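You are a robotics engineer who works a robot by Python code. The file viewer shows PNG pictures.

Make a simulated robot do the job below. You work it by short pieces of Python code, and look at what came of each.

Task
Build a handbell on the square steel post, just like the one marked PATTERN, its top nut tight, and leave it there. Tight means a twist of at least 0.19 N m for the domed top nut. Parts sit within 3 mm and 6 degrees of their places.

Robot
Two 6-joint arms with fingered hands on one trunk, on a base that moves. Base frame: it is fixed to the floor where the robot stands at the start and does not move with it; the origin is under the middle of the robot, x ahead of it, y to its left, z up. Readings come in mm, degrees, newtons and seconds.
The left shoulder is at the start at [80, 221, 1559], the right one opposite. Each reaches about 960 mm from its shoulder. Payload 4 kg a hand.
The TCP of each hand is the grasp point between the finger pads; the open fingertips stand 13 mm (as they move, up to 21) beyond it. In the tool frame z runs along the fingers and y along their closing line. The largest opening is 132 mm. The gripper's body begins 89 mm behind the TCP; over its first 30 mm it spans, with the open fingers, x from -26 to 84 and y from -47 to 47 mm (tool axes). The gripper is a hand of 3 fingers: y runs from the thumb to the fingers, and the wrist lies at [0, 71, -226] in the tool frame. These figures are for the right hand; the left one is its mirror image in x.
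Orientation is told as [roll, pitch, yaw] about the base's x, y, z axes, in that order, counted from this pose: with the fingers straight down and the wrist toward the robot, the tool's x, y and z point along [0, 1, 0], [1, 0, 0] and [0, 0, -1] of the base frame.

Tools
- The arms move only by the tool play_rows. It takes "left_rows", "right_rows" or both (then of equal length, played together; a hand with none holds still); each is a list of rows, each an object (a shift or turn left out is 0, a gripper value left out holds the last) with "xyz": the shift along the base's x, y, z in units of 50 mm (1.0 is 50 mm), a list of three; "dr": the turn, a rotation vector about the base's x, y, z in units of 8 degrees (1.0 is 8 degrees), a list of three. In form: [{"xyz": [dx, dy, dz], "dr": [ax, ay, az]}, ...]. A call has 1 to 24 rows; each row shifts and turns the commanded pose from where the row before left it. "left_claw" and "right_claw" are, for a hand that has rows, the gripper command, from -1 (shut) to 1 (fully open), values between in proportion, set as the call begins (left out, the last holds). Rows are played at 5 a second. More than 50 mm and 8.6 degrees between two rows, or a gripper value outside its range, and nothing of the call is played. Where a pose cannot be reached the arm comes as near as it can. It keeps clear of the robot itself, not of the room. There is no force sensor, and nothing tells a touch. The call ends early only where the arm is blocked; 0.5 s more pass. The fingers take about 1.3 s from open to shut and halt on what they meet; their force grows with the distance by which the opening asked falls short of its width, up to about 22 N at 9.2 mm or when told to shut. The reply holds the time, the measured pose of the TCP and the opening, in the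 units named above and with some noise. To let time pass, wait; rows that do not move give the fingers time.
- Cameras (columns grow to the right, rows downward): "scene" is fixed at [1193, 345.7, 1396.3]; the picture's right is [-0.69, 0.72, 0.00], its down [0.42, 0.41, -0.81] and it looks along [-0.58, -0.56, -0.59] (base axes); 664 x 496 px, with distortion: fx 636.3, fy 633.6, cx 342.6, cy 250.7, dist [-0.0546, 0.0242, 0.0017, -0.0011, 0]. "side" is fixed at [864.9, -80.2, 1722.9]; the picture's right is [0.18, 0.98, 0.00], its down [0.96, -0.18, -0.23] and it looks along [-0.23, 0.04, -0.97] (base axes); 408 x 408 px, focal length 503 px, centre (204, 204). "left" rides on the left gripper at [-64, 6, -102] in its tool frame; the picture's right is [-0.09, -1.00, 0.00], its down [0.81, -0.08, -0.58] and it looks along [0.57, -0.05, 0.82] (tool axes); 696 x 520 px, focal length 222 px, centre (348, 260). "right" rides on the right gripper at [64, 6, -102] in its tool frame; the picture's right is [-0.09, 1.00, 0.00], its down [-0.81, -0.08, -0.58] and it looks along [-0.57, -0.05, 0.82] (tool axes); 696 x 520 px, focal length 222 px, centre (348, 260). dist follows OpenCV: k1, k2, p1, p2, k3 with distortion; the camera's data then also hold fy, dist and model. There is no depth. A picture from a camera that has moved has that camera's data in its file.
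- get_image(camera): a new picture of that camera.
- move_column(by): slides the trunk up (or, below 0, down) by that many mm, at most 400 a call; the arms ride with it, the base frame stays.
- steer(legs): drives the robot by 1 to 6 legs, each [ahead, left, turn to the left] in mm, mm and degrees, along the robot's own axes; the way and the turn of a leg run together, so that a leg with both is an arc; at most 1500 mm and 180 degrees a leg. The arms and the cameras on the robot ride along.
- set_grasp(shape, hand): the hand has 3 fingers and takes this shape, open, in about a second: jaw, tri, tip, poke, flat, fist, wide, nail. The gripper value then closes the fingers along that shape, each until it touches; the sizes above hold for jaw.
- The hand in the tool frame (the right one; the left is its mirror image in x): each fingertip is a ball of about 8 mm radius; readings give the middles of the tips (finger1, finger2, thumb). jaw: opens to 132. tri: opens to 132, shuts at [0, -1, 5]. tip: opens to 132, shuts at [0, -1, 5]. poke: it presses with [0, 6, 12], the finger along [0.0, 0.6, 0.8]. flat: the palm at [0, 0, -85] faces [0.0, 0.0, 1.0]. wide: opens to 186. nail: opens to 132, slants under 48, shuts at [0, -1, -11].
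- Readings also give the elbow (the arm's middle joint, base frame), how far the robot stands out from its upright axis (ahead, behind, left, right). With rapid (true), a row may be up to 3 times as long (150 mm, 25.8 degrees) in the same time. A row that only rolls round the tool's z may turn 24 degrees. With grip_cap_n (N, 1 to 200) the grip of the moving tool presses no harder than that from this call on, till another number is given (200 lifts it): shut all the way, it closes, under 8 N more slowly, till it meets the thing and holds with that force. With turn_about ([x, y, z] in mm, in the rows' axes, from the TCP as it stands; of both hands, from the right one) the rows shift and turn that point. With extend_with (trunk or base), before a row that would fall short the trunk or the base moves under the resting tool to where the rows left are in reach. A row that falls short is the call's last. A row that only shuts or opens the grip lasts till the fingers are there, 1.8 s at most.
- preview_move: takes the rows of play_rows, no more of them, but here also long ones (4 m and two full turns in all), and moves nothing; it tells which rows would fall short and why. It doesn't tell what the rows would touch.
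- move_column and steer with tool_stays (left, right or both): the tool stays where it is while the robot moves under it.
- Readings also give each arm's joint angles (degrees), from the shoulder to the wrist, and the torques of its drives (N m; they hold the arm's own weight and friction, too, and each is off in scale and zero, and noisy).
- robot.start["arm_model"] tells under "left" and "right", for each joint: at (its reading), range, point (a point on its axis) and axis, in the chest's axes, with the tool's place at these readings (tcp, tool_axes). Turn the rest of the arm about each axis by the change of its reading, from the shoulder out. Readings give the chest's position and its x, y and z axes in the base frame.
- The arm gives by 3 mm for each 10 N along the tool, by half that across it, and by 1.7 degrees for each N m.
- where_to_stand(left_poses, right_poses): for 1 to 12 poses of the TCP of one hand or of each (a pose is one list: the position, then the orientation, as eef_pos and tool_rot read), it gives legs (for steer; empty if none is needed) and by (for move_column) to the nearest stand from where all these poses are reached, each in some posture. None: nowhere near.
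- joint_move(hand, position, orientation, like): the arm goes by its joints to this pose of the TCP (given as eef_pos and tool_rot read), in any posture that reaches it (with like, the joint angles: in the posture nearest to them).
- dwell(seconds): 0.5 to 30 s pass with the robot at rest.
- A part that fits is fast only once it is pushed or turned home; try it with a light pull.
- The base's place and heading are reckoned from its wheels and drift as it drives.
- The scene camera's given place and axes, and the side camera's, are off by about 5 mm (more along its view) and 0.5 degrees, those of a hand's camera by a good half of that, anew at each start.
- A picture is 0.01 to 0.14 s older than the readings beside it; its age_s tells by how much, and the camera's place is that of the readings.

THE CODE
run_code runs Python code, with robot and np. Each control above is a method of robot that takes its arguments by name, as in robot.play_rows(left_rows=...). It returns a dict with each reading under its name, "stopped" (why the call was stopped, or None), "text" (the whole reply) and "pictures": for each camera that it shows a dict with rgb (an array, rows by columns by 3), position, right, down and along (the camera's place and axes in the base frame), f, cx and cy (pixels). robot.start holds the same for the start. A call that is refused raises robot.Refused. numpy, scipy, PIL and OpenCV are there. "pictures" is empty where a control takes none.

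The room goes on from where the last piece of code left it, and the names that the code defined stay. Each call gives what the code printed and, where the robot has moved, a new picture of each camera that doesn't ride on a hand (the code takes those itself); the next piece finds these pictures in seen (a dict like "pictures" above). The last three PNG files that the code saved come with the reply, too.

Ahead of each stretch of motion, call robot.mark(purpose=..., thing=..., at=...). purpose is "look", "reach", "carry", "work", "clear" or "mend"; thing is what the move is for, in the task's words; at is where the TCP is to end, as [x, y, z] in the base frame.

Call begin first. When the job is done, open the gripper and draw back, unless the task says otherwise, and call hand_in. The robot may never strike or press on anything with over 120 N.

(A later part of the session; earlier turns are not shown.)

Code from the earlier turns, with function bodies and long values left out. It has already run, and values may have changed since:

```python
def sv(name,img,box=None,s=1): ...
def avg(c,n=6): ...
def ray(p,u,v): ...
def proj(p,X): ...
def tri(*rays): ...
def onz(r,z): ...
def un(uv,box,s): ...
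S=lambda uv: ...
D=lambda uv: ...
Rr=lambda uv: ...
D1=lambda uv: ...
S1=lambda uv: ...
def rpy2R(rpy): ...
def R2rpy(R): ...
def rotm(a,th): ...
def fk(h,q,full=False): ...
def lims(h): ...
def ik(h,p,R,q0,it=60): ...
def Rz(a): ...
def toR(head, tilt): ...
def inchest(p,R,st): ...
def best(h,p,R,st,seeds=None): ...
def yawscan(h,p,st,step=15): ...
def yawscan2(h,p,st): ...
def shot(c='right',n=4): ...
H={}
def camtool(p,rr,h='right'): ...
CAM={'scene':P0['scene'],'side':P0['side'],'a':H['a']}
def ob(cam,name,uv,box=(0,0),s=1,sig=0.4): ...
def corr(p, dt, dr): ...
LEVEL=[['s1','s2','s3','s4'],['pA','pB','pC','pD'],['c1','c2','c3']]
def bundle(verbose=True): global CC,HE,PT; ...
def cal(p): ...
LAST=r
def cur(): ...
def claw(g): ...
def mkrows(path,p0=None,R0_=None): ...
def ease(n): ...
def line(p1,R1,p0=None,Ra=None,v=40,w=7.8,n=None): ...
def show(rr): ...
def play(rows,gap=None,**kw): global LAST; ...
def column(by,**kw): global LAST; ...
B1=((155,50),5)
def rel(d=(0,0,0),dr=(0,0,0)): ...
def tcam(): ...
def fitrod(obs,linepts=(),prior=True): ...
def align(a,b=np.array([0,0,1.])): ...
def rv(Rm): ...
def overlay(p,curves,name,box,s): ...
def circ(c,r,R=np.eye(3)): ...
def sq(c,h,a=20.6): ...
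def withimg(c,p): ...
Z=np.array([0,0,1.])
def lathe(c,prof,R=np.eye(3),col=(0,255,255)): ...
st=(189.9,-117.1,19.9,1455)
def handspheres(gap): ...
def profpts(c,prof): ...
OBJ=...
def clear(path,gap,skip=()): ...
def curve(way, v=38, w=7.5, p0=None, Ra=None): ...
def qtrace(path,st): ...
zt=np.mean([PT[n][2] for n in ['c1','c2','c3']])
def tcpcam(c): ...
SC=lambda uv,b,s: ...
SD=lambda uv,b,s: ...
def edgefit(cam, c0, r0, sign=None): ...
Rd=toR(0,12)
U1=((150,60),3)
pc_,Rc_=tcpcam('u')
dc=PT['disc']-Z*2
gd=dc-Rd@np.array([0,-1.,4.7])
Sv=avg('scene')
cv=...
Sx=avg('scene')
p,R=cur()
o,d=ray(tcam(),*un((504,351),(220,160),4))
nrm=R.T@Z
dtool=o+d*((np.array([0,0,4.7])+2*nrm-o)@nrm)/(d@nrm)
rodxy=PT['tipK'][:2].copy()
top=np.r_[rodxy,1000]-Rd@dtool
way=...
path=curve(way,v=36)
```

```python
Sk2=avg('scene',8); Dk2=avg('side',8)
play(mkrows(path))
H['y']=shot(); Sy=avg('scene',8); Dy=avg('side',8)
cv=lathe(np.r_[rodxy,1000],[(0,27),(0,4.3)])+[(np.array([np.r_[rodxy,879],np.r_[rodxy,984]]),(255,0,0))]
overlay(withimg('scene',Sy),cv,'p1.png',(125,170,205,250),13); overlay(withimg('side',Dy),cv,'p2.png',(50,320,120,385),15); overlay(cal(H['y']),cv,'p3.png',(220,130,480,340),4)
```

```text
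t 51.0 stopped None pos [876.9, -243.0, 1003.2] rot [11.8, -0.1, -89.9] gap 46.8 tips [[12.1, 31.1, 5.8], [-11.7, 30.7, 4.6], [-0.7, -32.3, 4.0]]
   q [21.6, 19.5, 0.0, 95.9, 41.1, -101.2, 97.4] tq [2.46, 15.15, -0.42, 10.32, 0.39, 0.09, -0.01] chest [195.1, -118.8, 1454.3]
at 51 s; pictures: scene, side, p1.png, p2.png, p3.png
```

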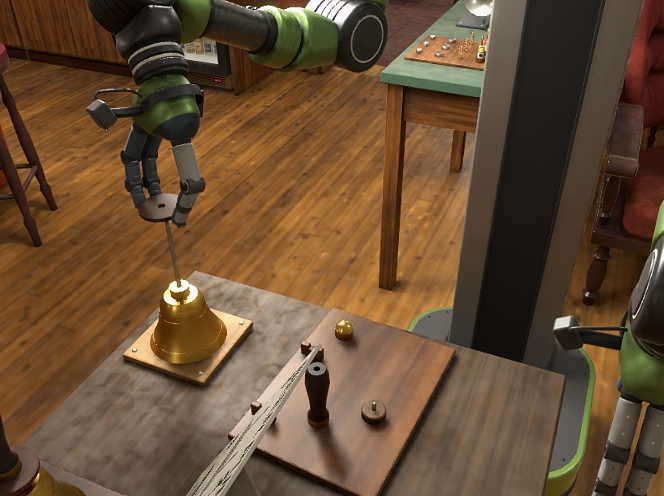

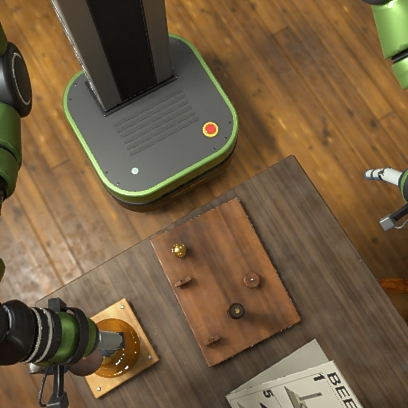

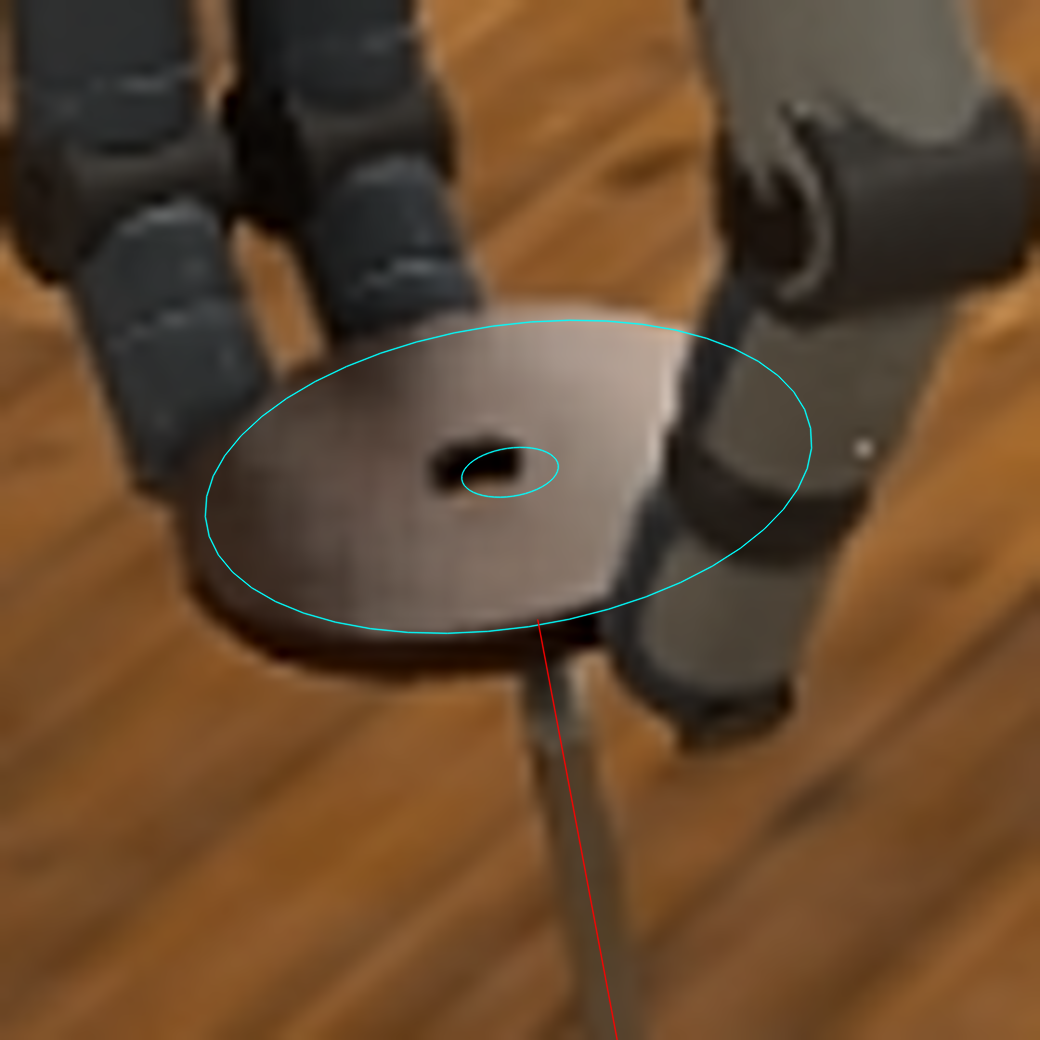

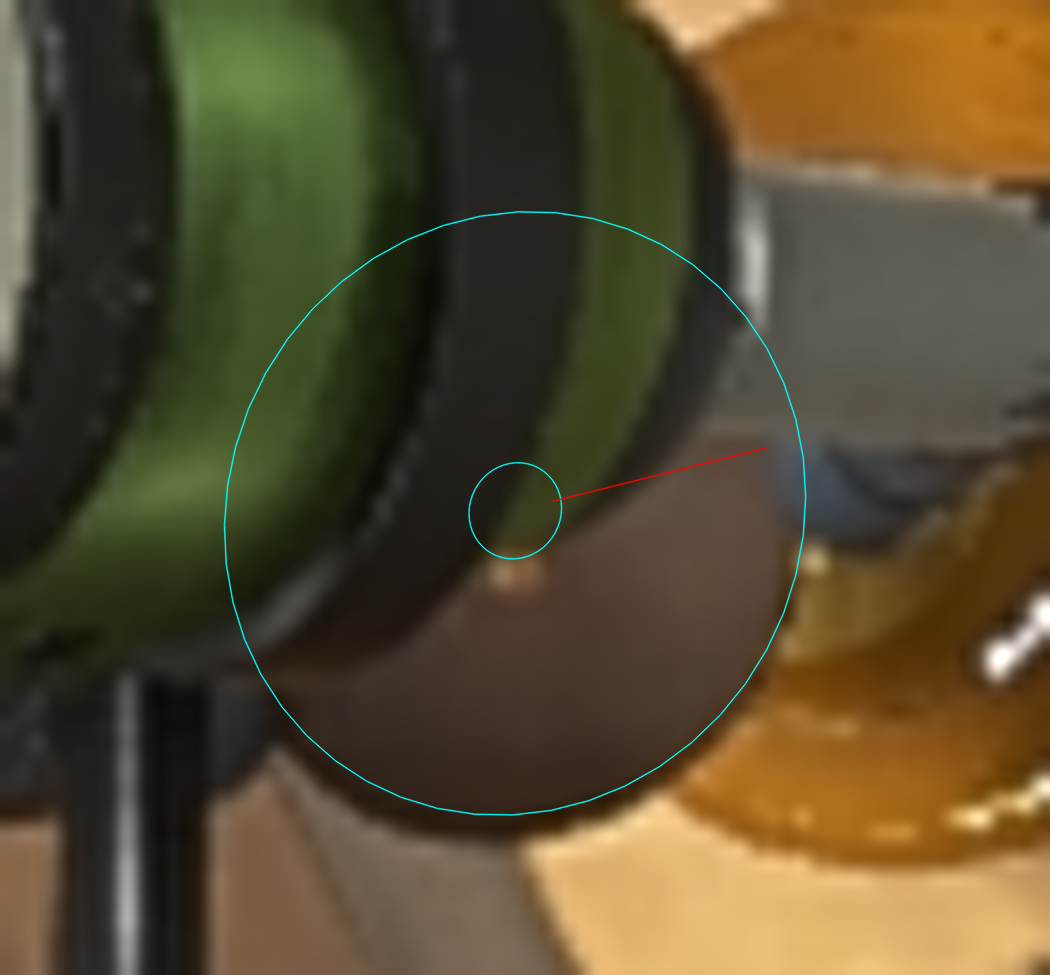

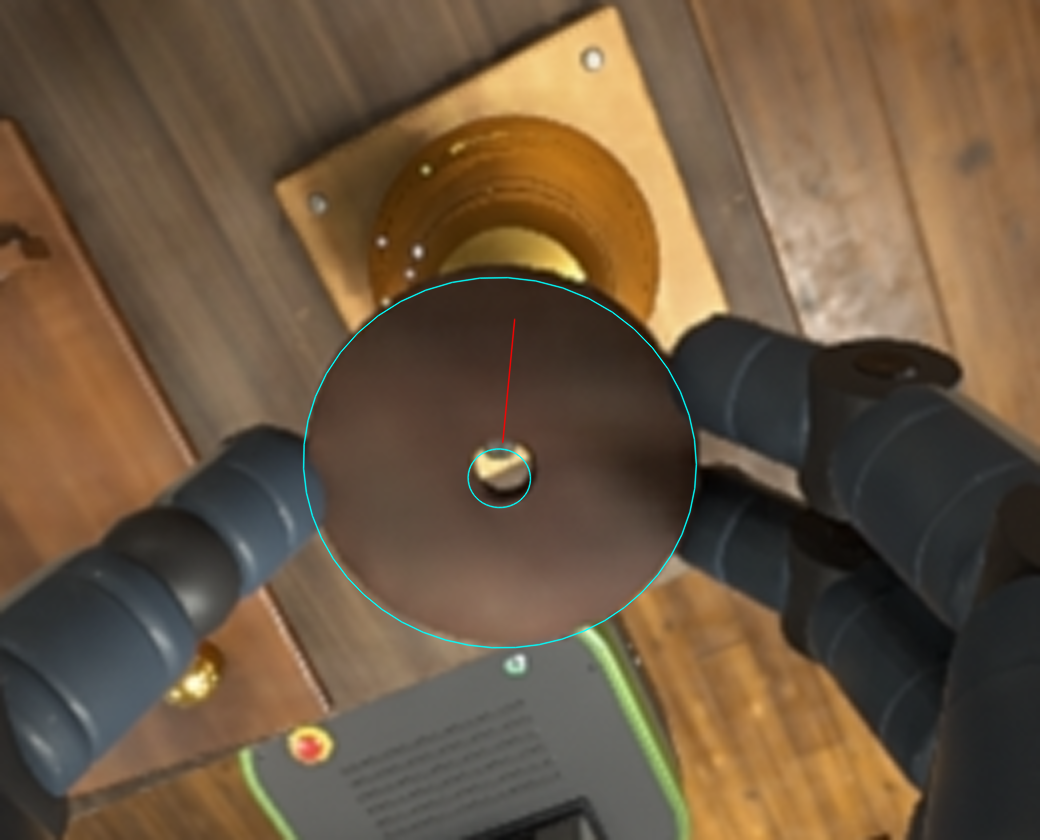

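```python
CAM['y']=H['y']; Y1=((220,130),4)
ob('y','s2',(318,204),*Y1,.4);ob('y','s3',(593,59),*Y1,.4)
ob('y','dh',(504,470),*Y1,.4);ob('scene','dh',(477,467),(125,170),13,.3);ob('side','dh',(504,535),(50,320),15,.6)
bundle(False); print(PT['dh'],PT['tipK'],HE)
sv('p1.png',Sk2['rgb'],(150,205,210,315),10); sv('p2.png',Dk2['rgb'],(75,330,130,370),20)
```

```text
[ 879.06 -243.86 1001.22] [ 876.73 -242.77  984.23] [ 2.19 -0.64 -1.3   0.06 -0.   -0.36]
at 51 s; pictures: p1.png, p2.png
```

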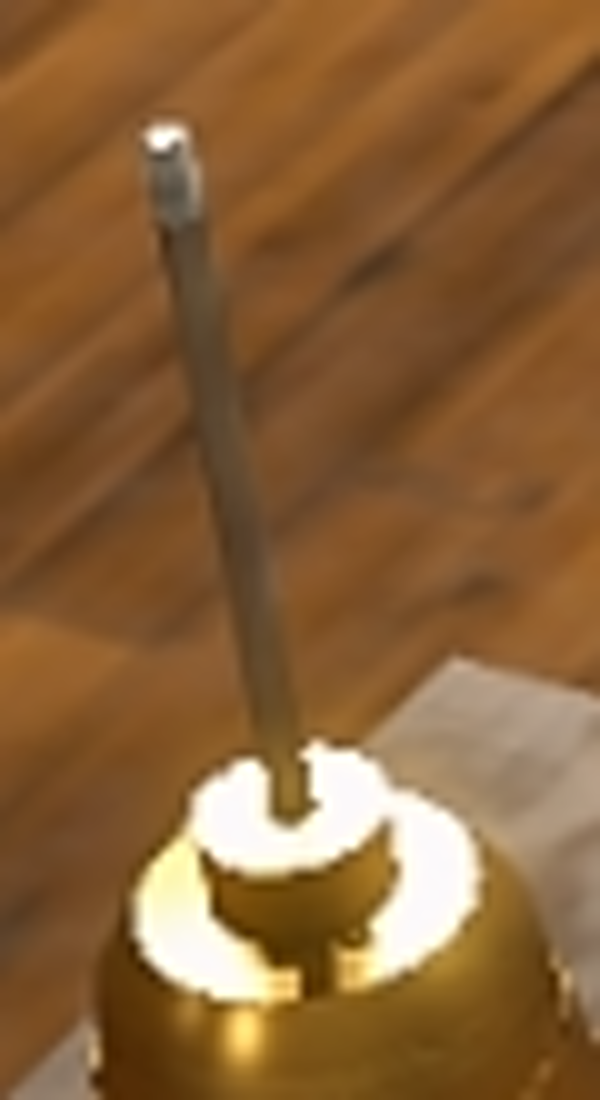

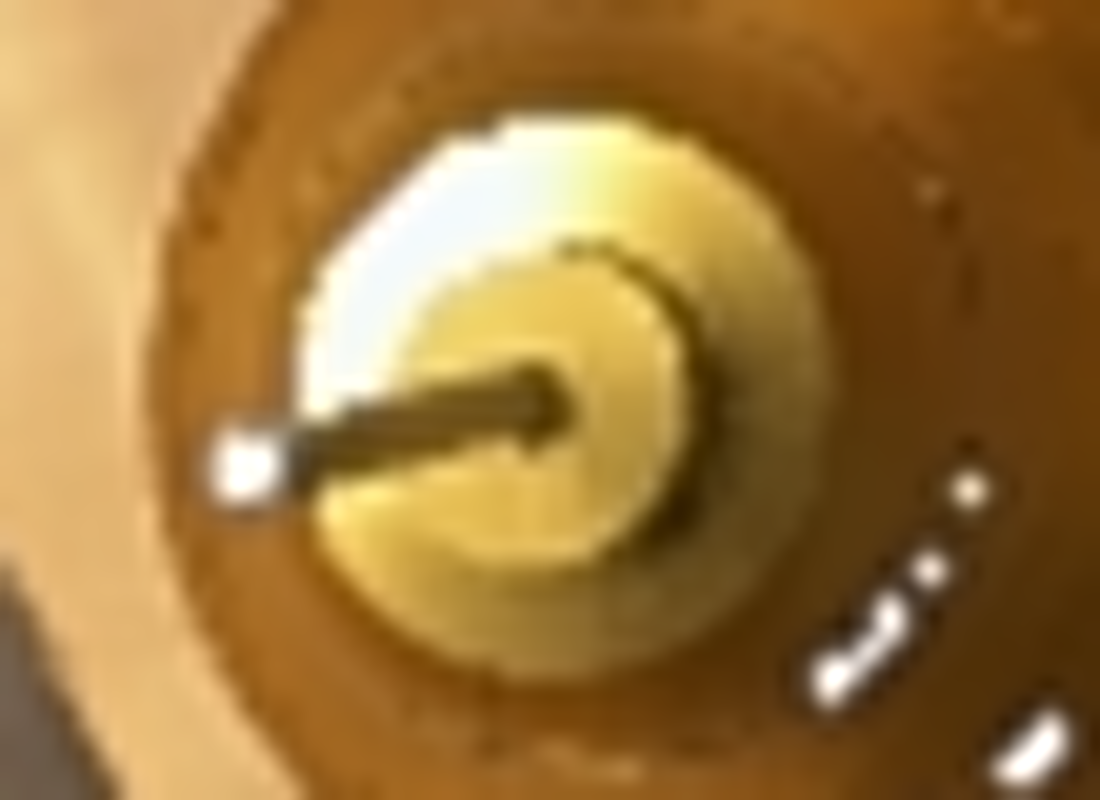

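```python
tip2,e=tri(SC((166,137),(150,205),10),SD((244,468),(75,330),20)); knob,e2=tri(SC((290,810),(150,205),10),SD((538,404),(75,330),20)); print(tip2,e,knob,e2)
d=tip2-PT['dh']; d[2]=0; print(d)
play([rel(d*.9-Z*4),rel(-Z*4),rel(-Z*4),rel(-Z*4),rel(-Z*4)])
H['z']=shot(); Sy=avg('scene',4)
sv('p1.png',Sy['rgb'],(125,180,205,260),10); sv('p3.png',H['z']['rgb'],(220,130,480,340),4)
```

```text
[ 876.8  -242.53  982.7 ] [0.13, 0.13] [ 877.66 -241.35  880.05] [0.12, 0.12]
[-2.25  1.33  0.  ]
t 52.5 stopped None pos [873.9, -240.3, 983.3] rot [11.8, -0.1, -89.9] gap 46.9 tips [[12.1, 31.1, 5.8], [-11.7, 30.7, 4.6], [-0.7, -32.3, 4.0]]
   q [21.4, 18.1, 0.0, 94.4, 40.7, -98.9, 95.6] tq [3.64, 15.4, -0.86, 10.89, 0.5, 0.14, -0.07] chest [195.1, -118.7, 1454.3]
at 53 s; pictures: scene, side, p1.png, p3.png
```

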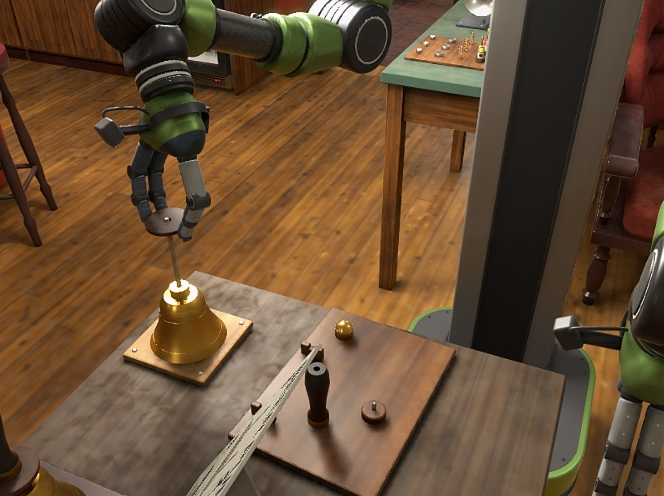

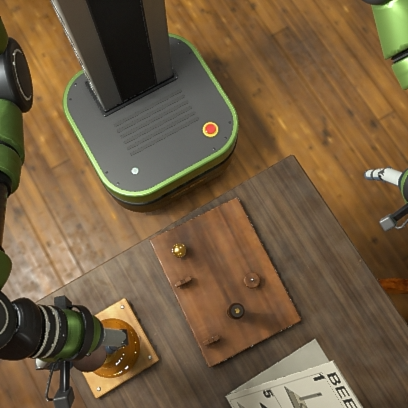

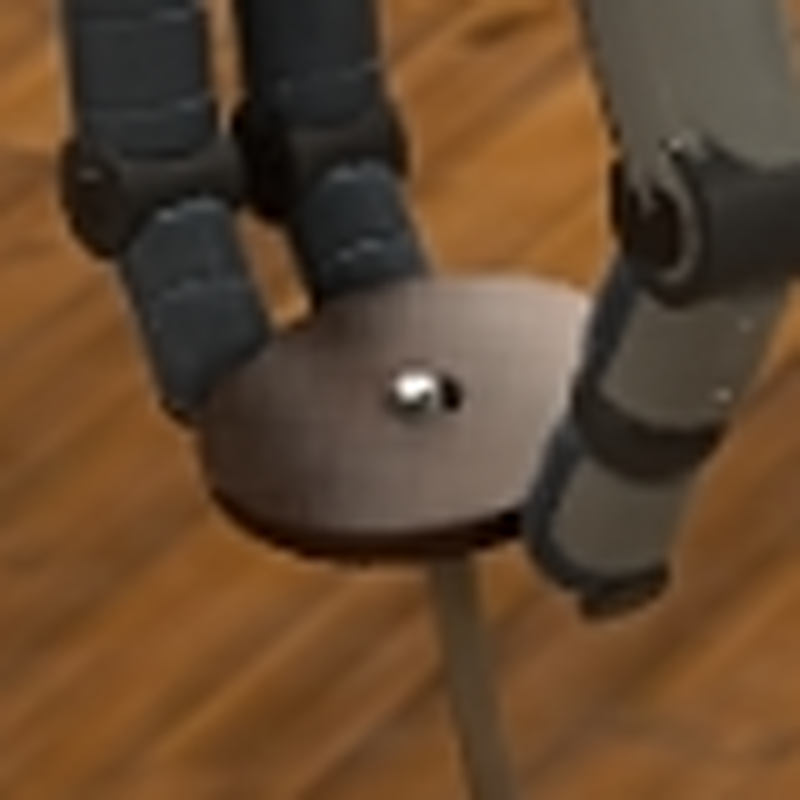

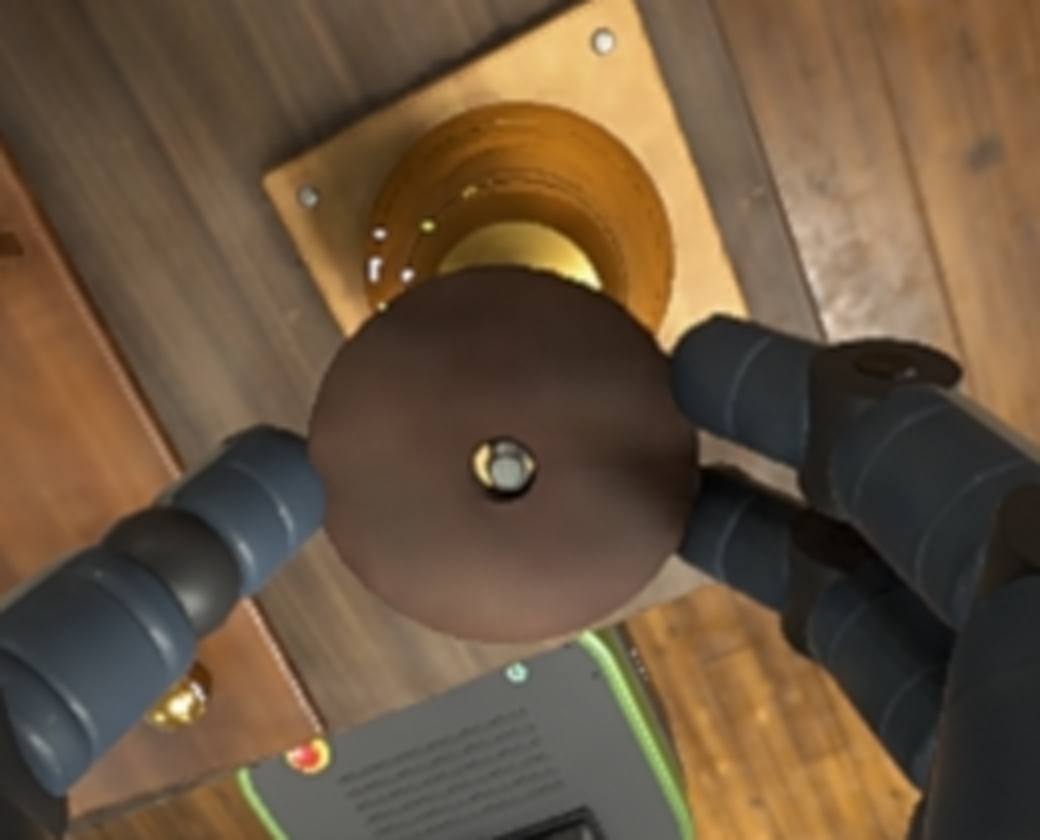

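```python
p,R=cur()
c0=p+R@dtool
dRt=rotm(np.array([0,-1.,0]),np.radians(8))
path=[]
zs=np.cumsum([8,12,14,14,14,12,8,5]); 
for z_ in zs:
    s=min(1,z_/62); RR=rotm(np.array([0,-1.,0]),np.radians(8*s))@R
    path.append((c0+np.array([1.2,-.2,0])*z_/87-Z*z_-RR@dtool,RR))
print(R2rpy(path[-1][1]))
play(mkrows(path))
H['A']=shot(); Sy=avg('scene',4)
cv=lathe(np.r_[877.5,-241.6,883.7],[(0,27),(-4,12.5)])
overlay(withimg('scene',Sy),cv,'p1.png',(100,160,230,330),7); sv('p3.png',H['A']['rgb'],None,2)
```

```text
[ 19.8   -0.11 -89.91]
t 54.6 stopped None pos [875.1, -239.9, 896.3] rot [20.0, -0.2, -90.0] gap 46.4 tips [[12.7, 32.4, 4.7], [-12.4, 28.5, 4.8], [-0.6, -32.2, 3.6]]
   q [21.4, 11.3, 0.0, 87.6, 40.8, -82.3, 81.5] tq [3.18, 13.3, -0.23, 10.94, 0.83, 0.19, -0.29] chest [194.7, -118.7, 1454.3]
at 55 s; pictures: scene, side, p1.png, p3.png
```

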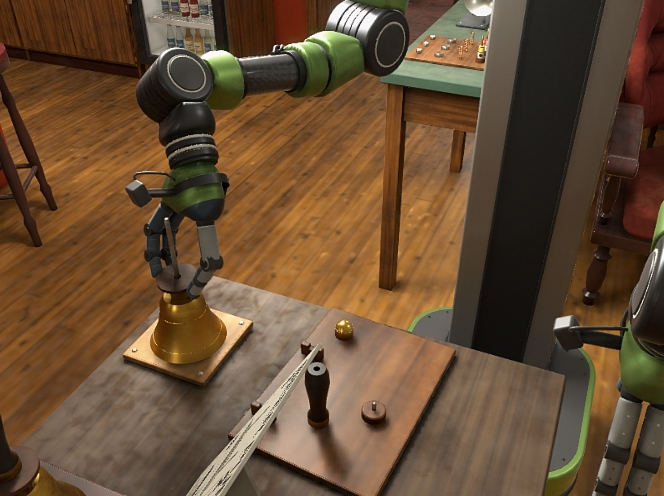

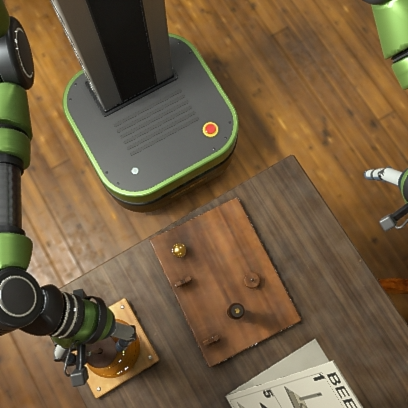

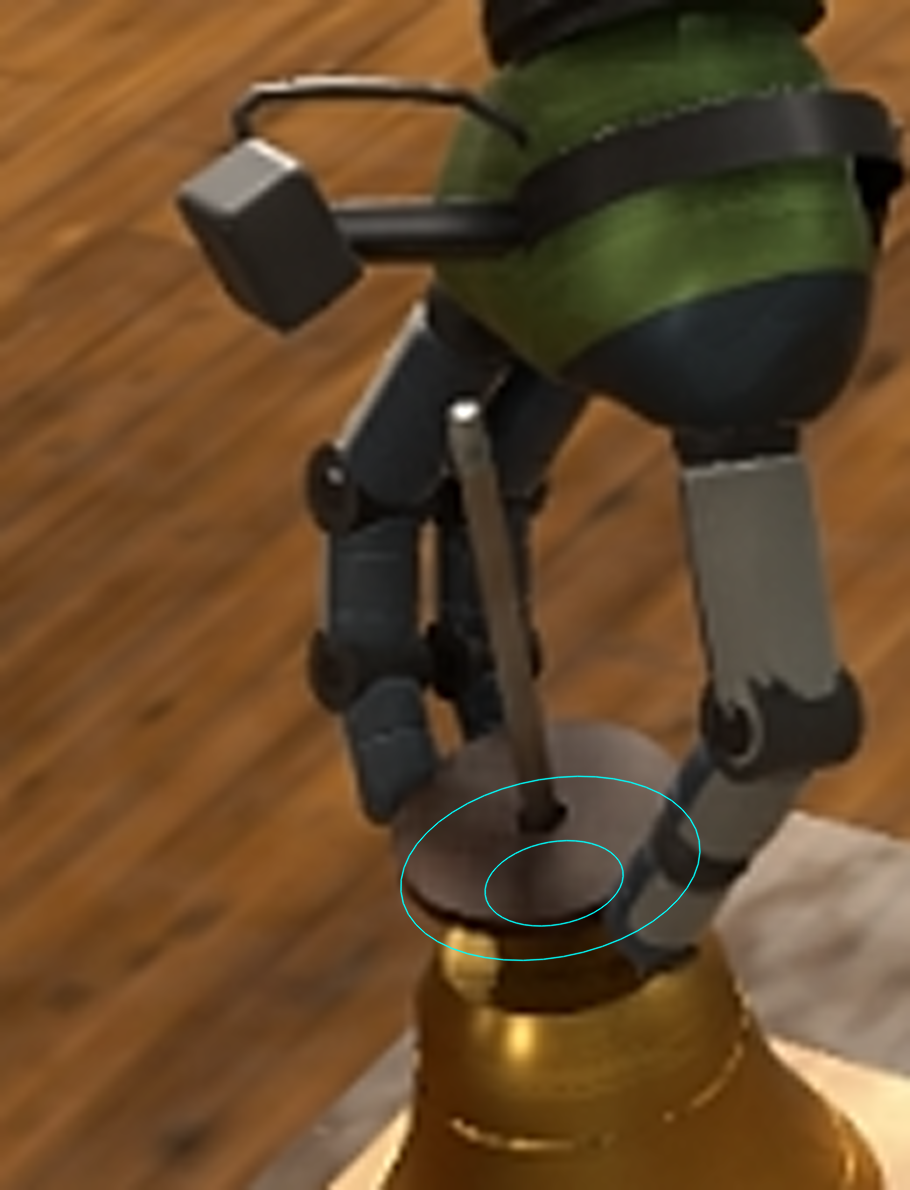

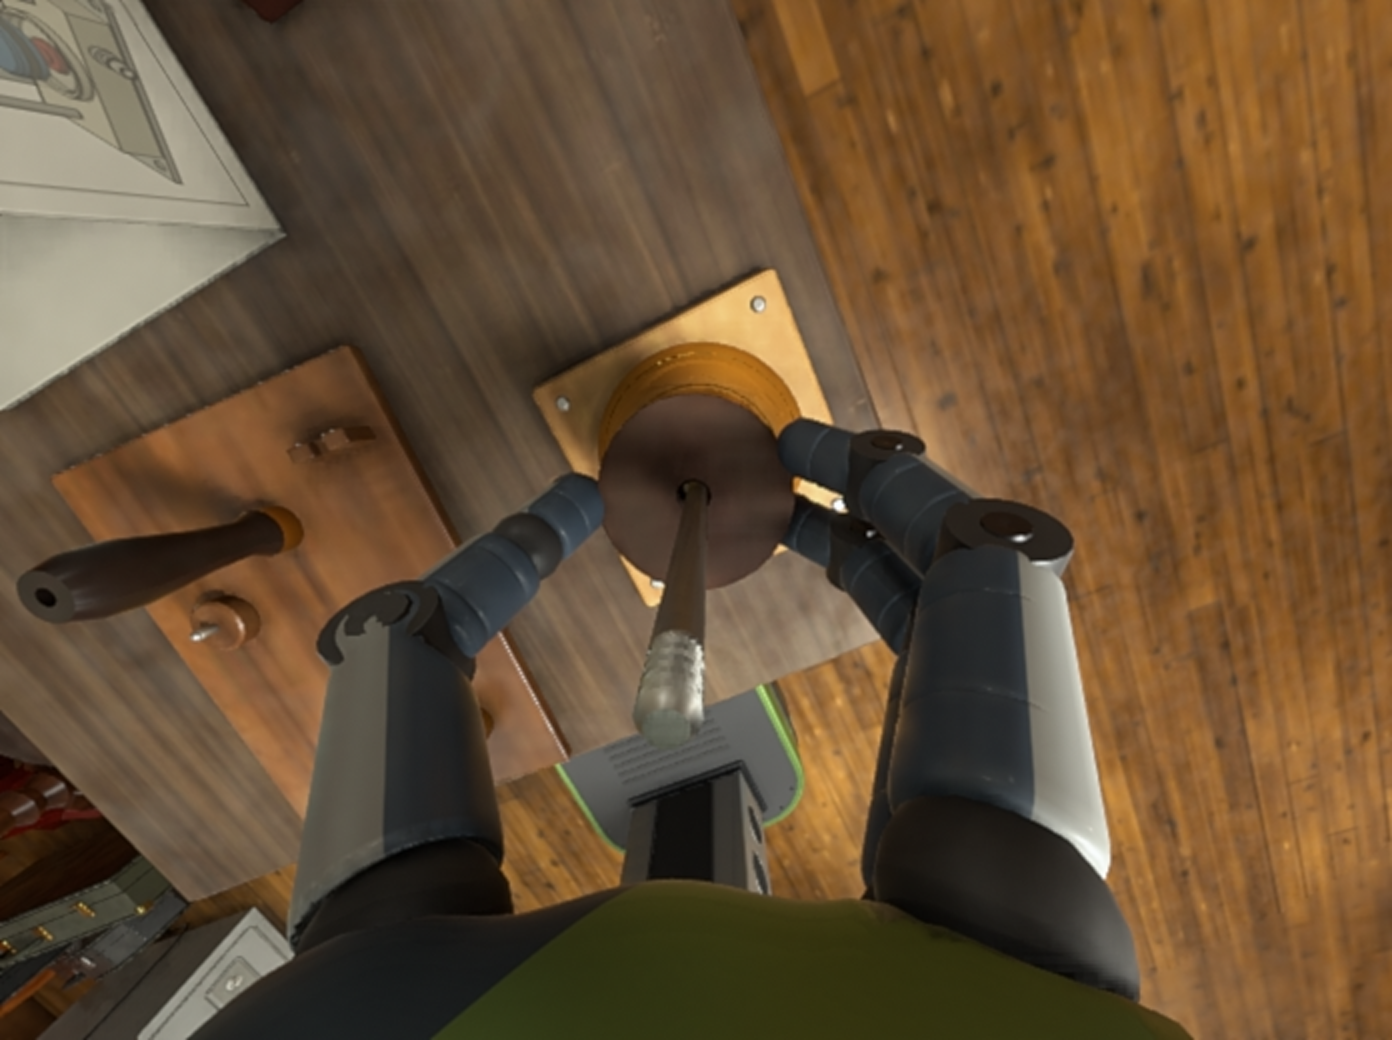

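```python
play([rel((0,-.8,-4.5)),rel((0,0,-3.5))])
robot.mark(purpose='clear',thing='guard disc',at=[825,-240,905])
play([rel(),rel(),rel((-6,0,5)),rel((-20,0,7)),rel((-24,2,5))],gap=66)
H['B']=shot(); Sy=avg('scene',4)
overlay(withimg('scene',Sy),cv,'p1.png',(130,205,240,345),8); sv('p3.png',H['B']['rgb'],(200,0,500,300),4)
```

```text
t 55.5 stopped None pos [874.1, -240.4, 886.9] rot [20.0, -0.2, -89.9] gap 46.4 tips [[12.7, 32.4, 4.7], [-12.4, 28.5, 4.8], [-0.6, -32.2, 3.6]]
   q [21.6, 11.2, 0.0, 86.3, 40.9, -81.3, 80.4] tq [2.89, 13.77, -1.5, 10.53, 0.62, 0.16, -0.17] chest [194.9, -118.7, 1454.3]
t 58.1 stopped None pos [825.9, -240.1, 904.7] rot [20.0, -0.2, -89.9] gap 65.1 tips [[11.9, 41.0, 4.8], [-12.2, 40.0, 4.9], [-0.7, -42.7, 4.1]]
   q [21.5, 3.9, 0.0, 98.5, 40.5, -85.1, 83.7] tq [3.62, 10.87, -1.05, 11.14, 0.54, 0.04, -0.12] chest [195.0, -118.7, 1454.3]
at 58 s; pictures: scene, side, p1.png, p3.png
```

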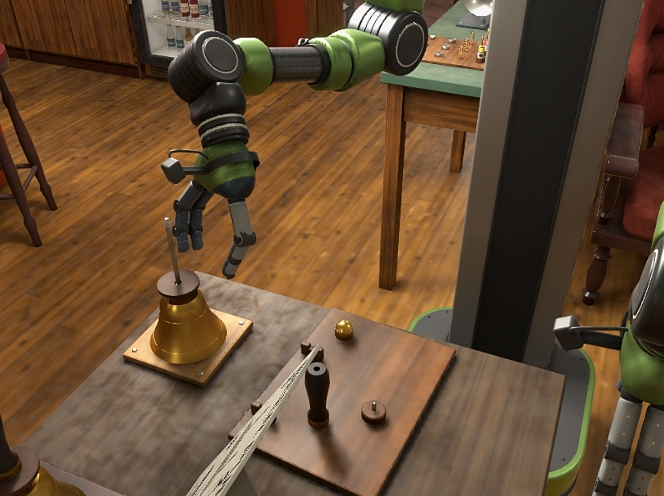

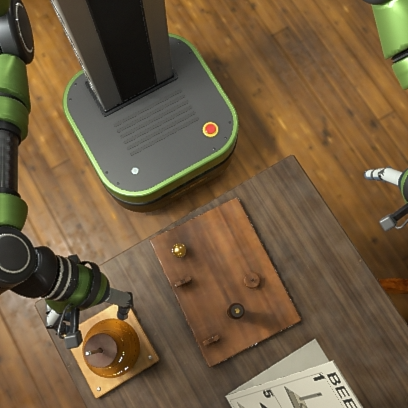

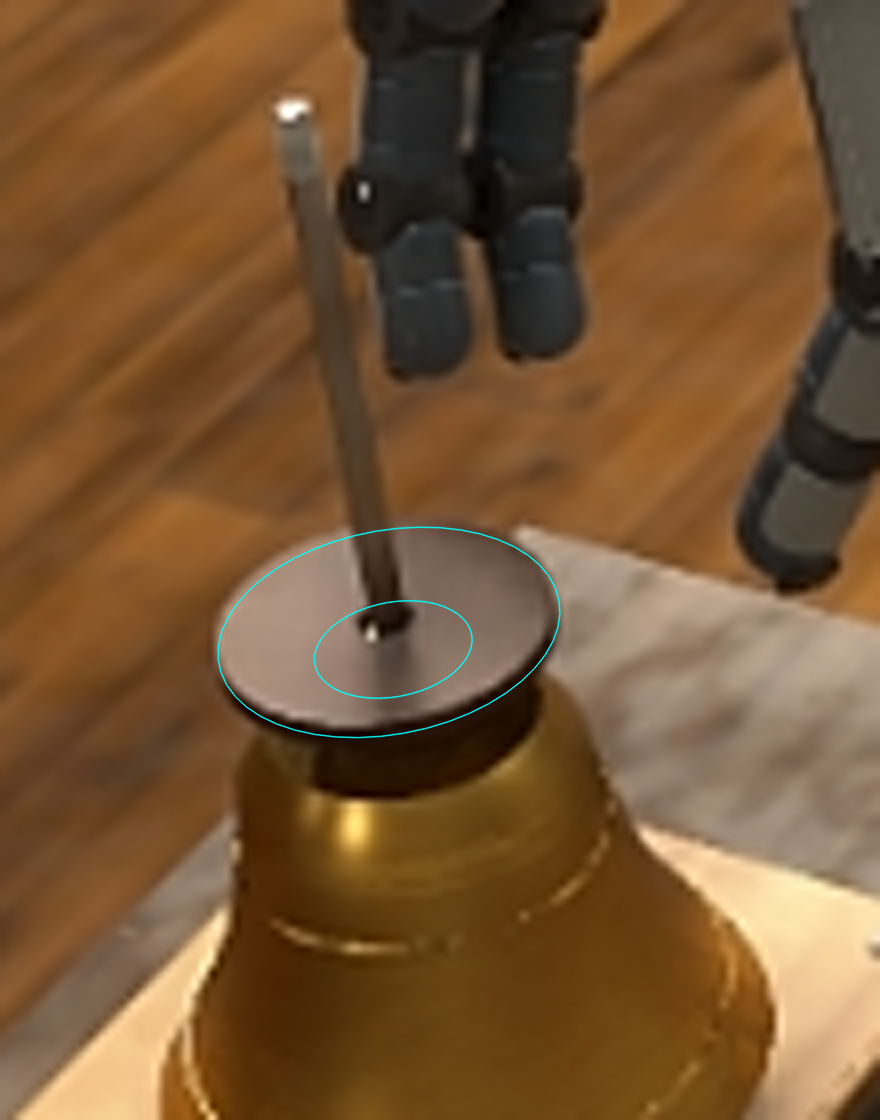

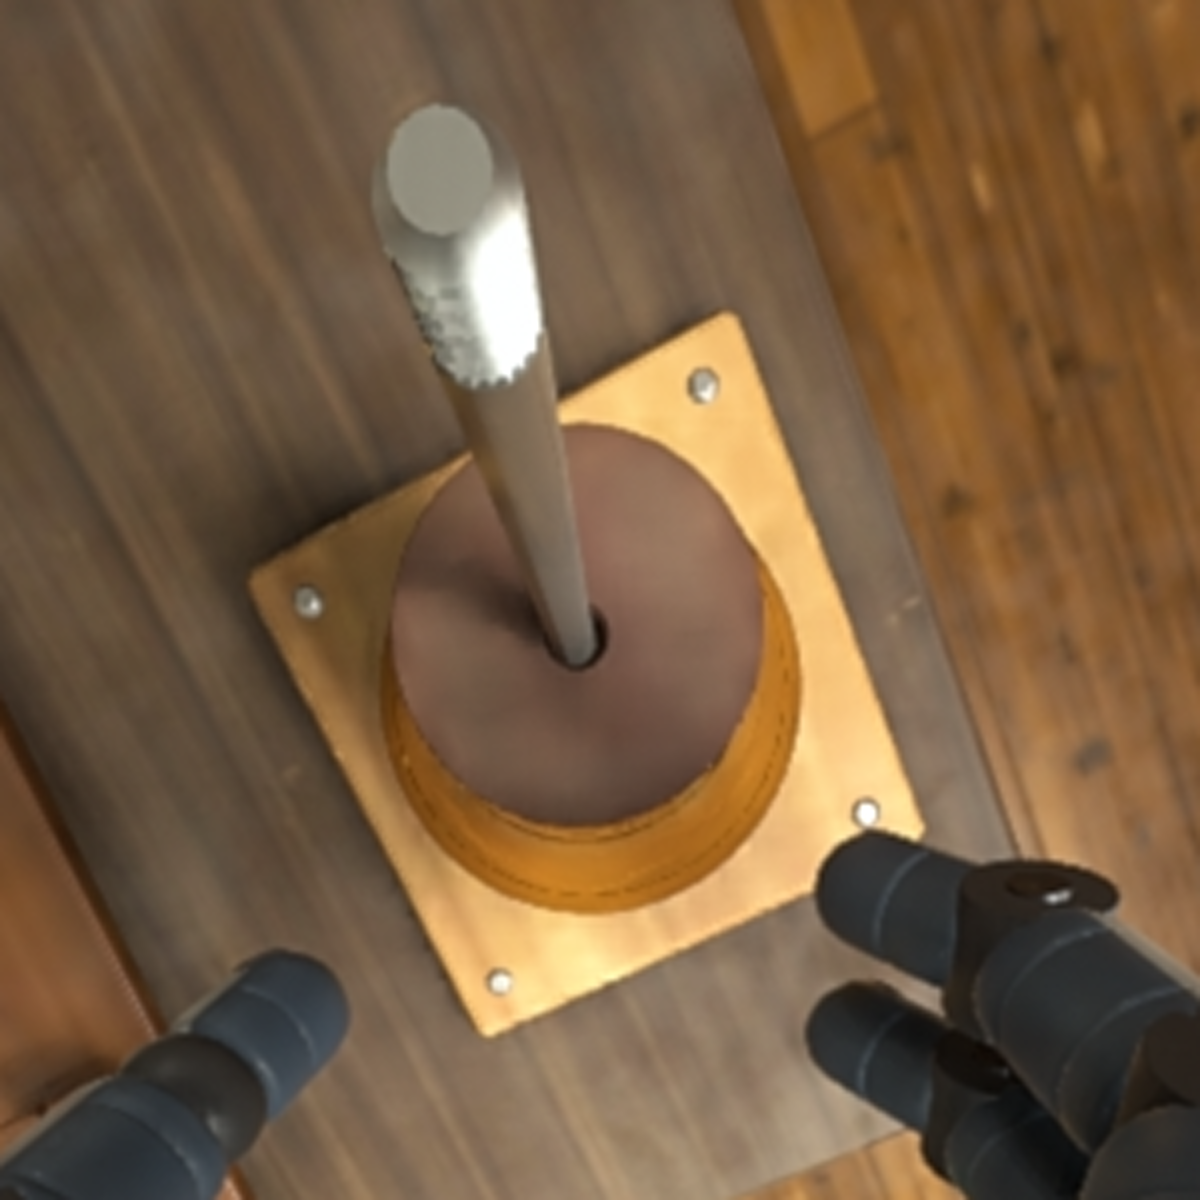

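```python
hc=PT['handlehole'].copy()
OBJ['disc']=profpts([877.5,-242,881],[(0,27),(4,27)]); OBJ['peg']=profpts([*dc[:2],zt],[(0,13),(14,13),(14,3),(23,3)])
HANDP=[(0,12.5),(9,12.5),(18,9.3),(38,10),(56,13),(68,14),(80,13),(89,10.5)]
OBJ['handle']=profpts([*hc[:2],hc[2]-89],HANDP)
overlay(CC['l'],lathe([*hc[:2],hc[2]-89],HANDP),'p1.png',(375,125,430,222),12)
overlay(CC['d'],lathe([*hc[:2],hc[2]-89],HANDP),'p2.png',(35,160,285,325),5)
Rh=toR(0,0); gh=hc-Z*20-Rh@np.array([0,1.,4.7]); pre=gh+Z*36
way=[((828,-175,912),toR(0,14)),((846,-50,910),toR(0,3)),(pre,Rh)]
path=curve(way); print(len(path),clear(path,50)); print(clear(line(gh,Rh,pre,Rh,v=8),50))
print(robot.preview_move(right_rows=mkrows(path))['text'])
st2=(189.9,-117.1,19.9,1585)
for yw in [-90,-110]: print([np.round(q) for q in best('right',(877,-242,1085),rpy2R([0,0,yw]),st2,seeds=[[20,20,60,40,-70,60]])])
for yw in [-90,-45,0,60,90,120,150,170]: print(yw,[np.round(q) for q in best('right',(727,-92,802),rpy2R([0,0,yw]),st2,seeds=[[0,20,60,0,-70,np.clip(-yw,-160,160)]])])
```

```text
8 {'bell': (29.8, 0), 'nut': (126.3, 4), 'handle': (15.0, 6), 'disc': (17.0, 0), 'post': (28.4, 0), 'rest1': (93.8, 5), 'rest2': (79.6, 7), 'peg': (86.6, 7), 'table': (96.5, 7), 'sheet': (60.9, 7)}
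{'bell': (150.2, 5), 'nut': (115.5, 5), 'handle': (11.5, 5), 'disc': (144.5, 5), 'post': (120.9, 5), 'rest1': (71.8, 5), 'rest2': (45.8, 5), 'peg': (58.1, 5), 'table': (60.5, 5), 'sheet': (49.0, 5)}
every row is in reach
right fingertips at the last pose, as now bent (base frame): [[866.0, -51.0, 893.0], [842.0, -50.0, 893.0], [854.0, 32.0, 894.0]]
[array([  21.,   26.,   78.,   41., -102.,   98.])]
[array([ 21.,  22.,  84.,  37., -91., 115.])]
-90 [array([  1.,  15.,  44.,  48., -55.,  82.])]
-45 []
0 []
60 []
90 []
120 [array([-17.,  24.,  29., -44., -67., -60.])]
150 [array([-17.,  14.,  45., -48., -53., -86.])]
170 [array([ -15.,   10.,   51.,  -45.,  -40., -106.])]
at 58 s; pictures: scene, side, p1.png, p2.png
```

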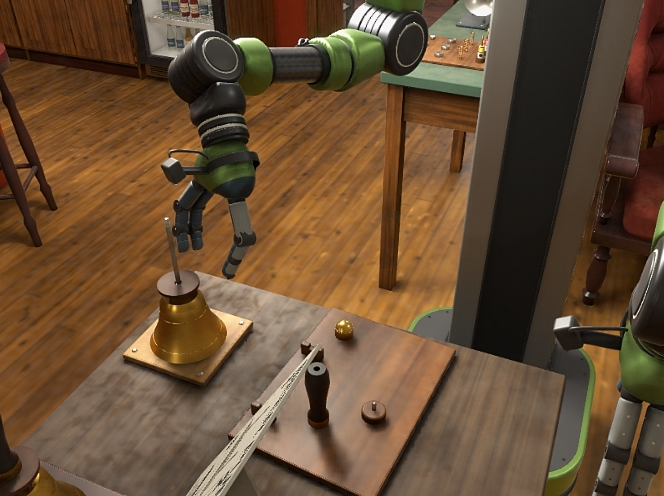

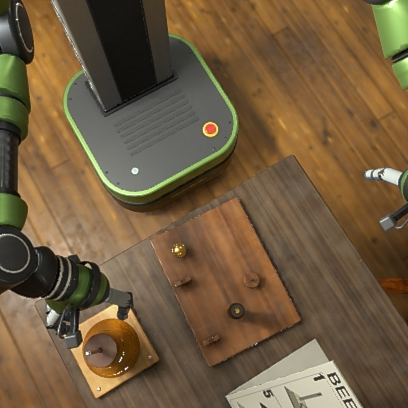

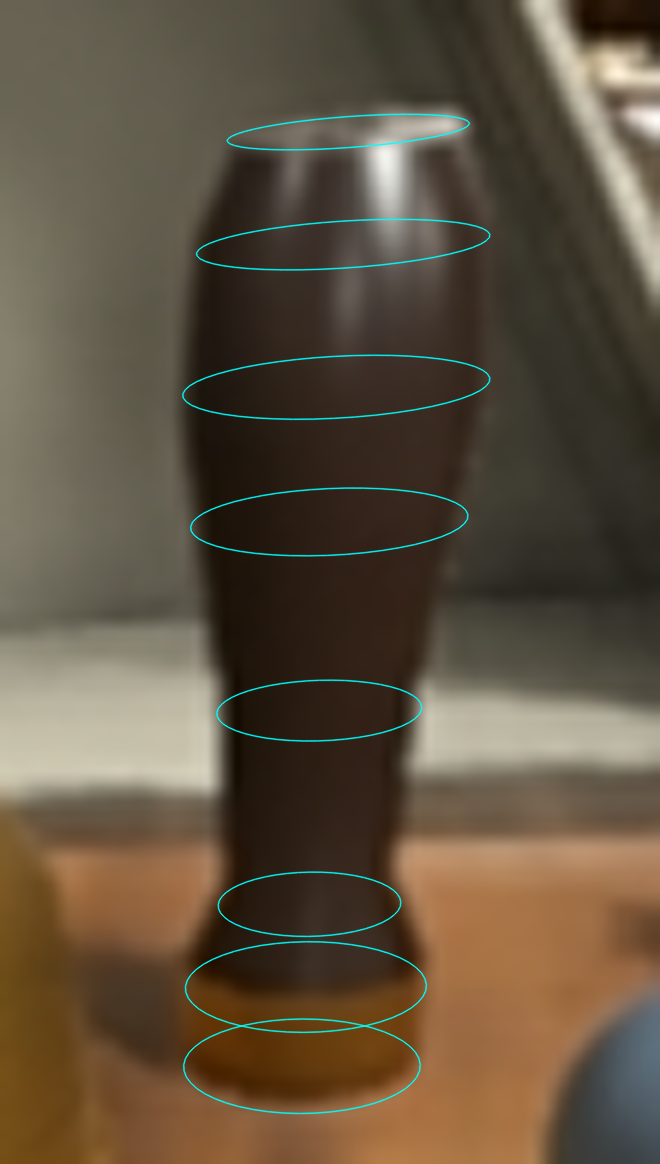

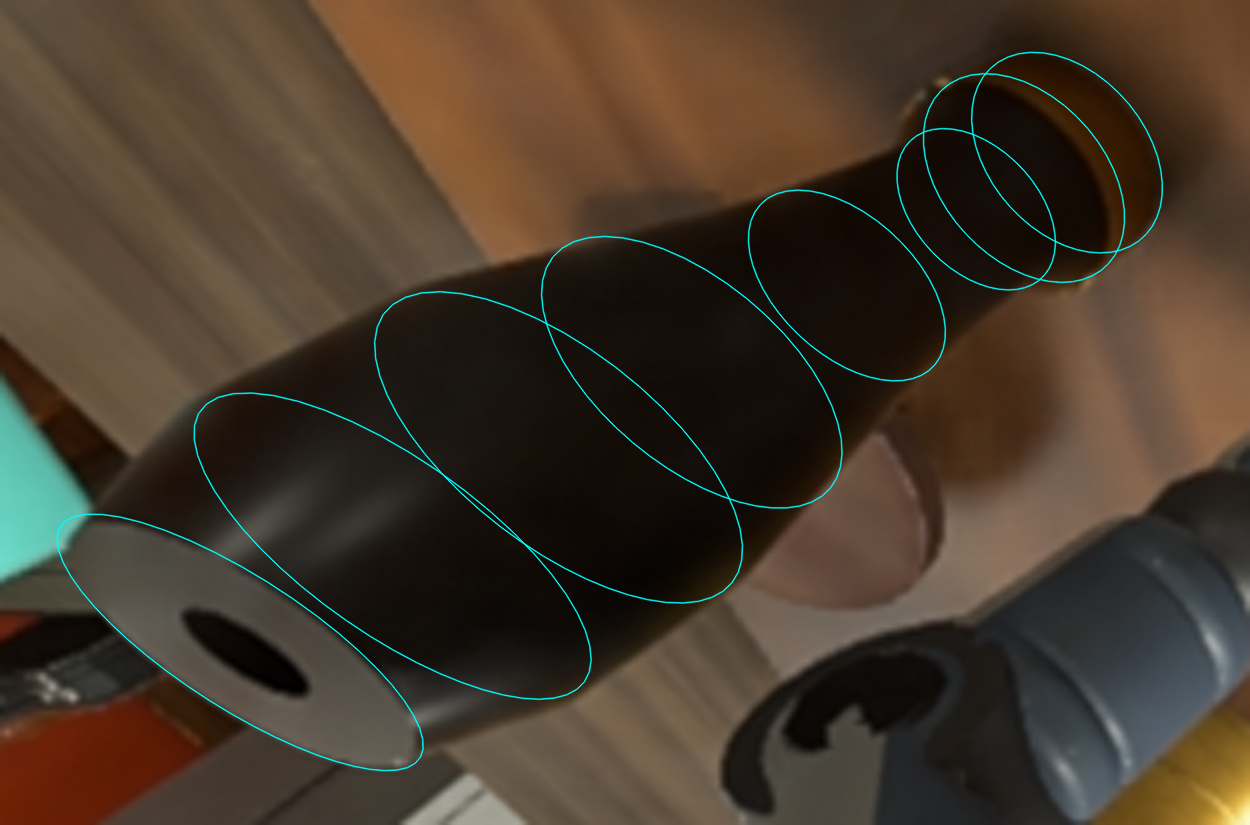

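```python
gh=hc-Z*18-Rh@np.array([0,1.,4.7]); pre=gh+Z*35
way=[((828,-175,912),toR(0,14)),((846,-55,913),toR(0,3)),(pre,Rh)]
robot.mark(purpose='reach',thing='handle',at=[float(v) for v in gh])
play(mkrows(curve(way)),gap=50,grip_cap_n=14)
H['C']=shot()
overlay(cal(H['C']),lathe([*hc[:2],hc[2]-89],[(0,12.5),(89,10.3),(89,3.7)]),'p1.png',(220,100,480,340),5)
```

```text
t 61.0 stopped None pos [853.6, -9.9, 898.0] rot [0.3, 0.1, -90.2] gap 50.2 tips [[12.3, 32.7, 5.0], [-12.5, 32.8, 5.0], [0.2, -33.4, 3.9]]
   q [-3.1, 27.9, 0.0, 66.0, 37.1, -78.1, 110.3] tq [3.57, 19.03, -0.5, 10.34, 0.52, 0.04, 0.0] chest [193.8, -117.4, 1454.6]
at 61 s; pictures: scene, side, p1.png
```

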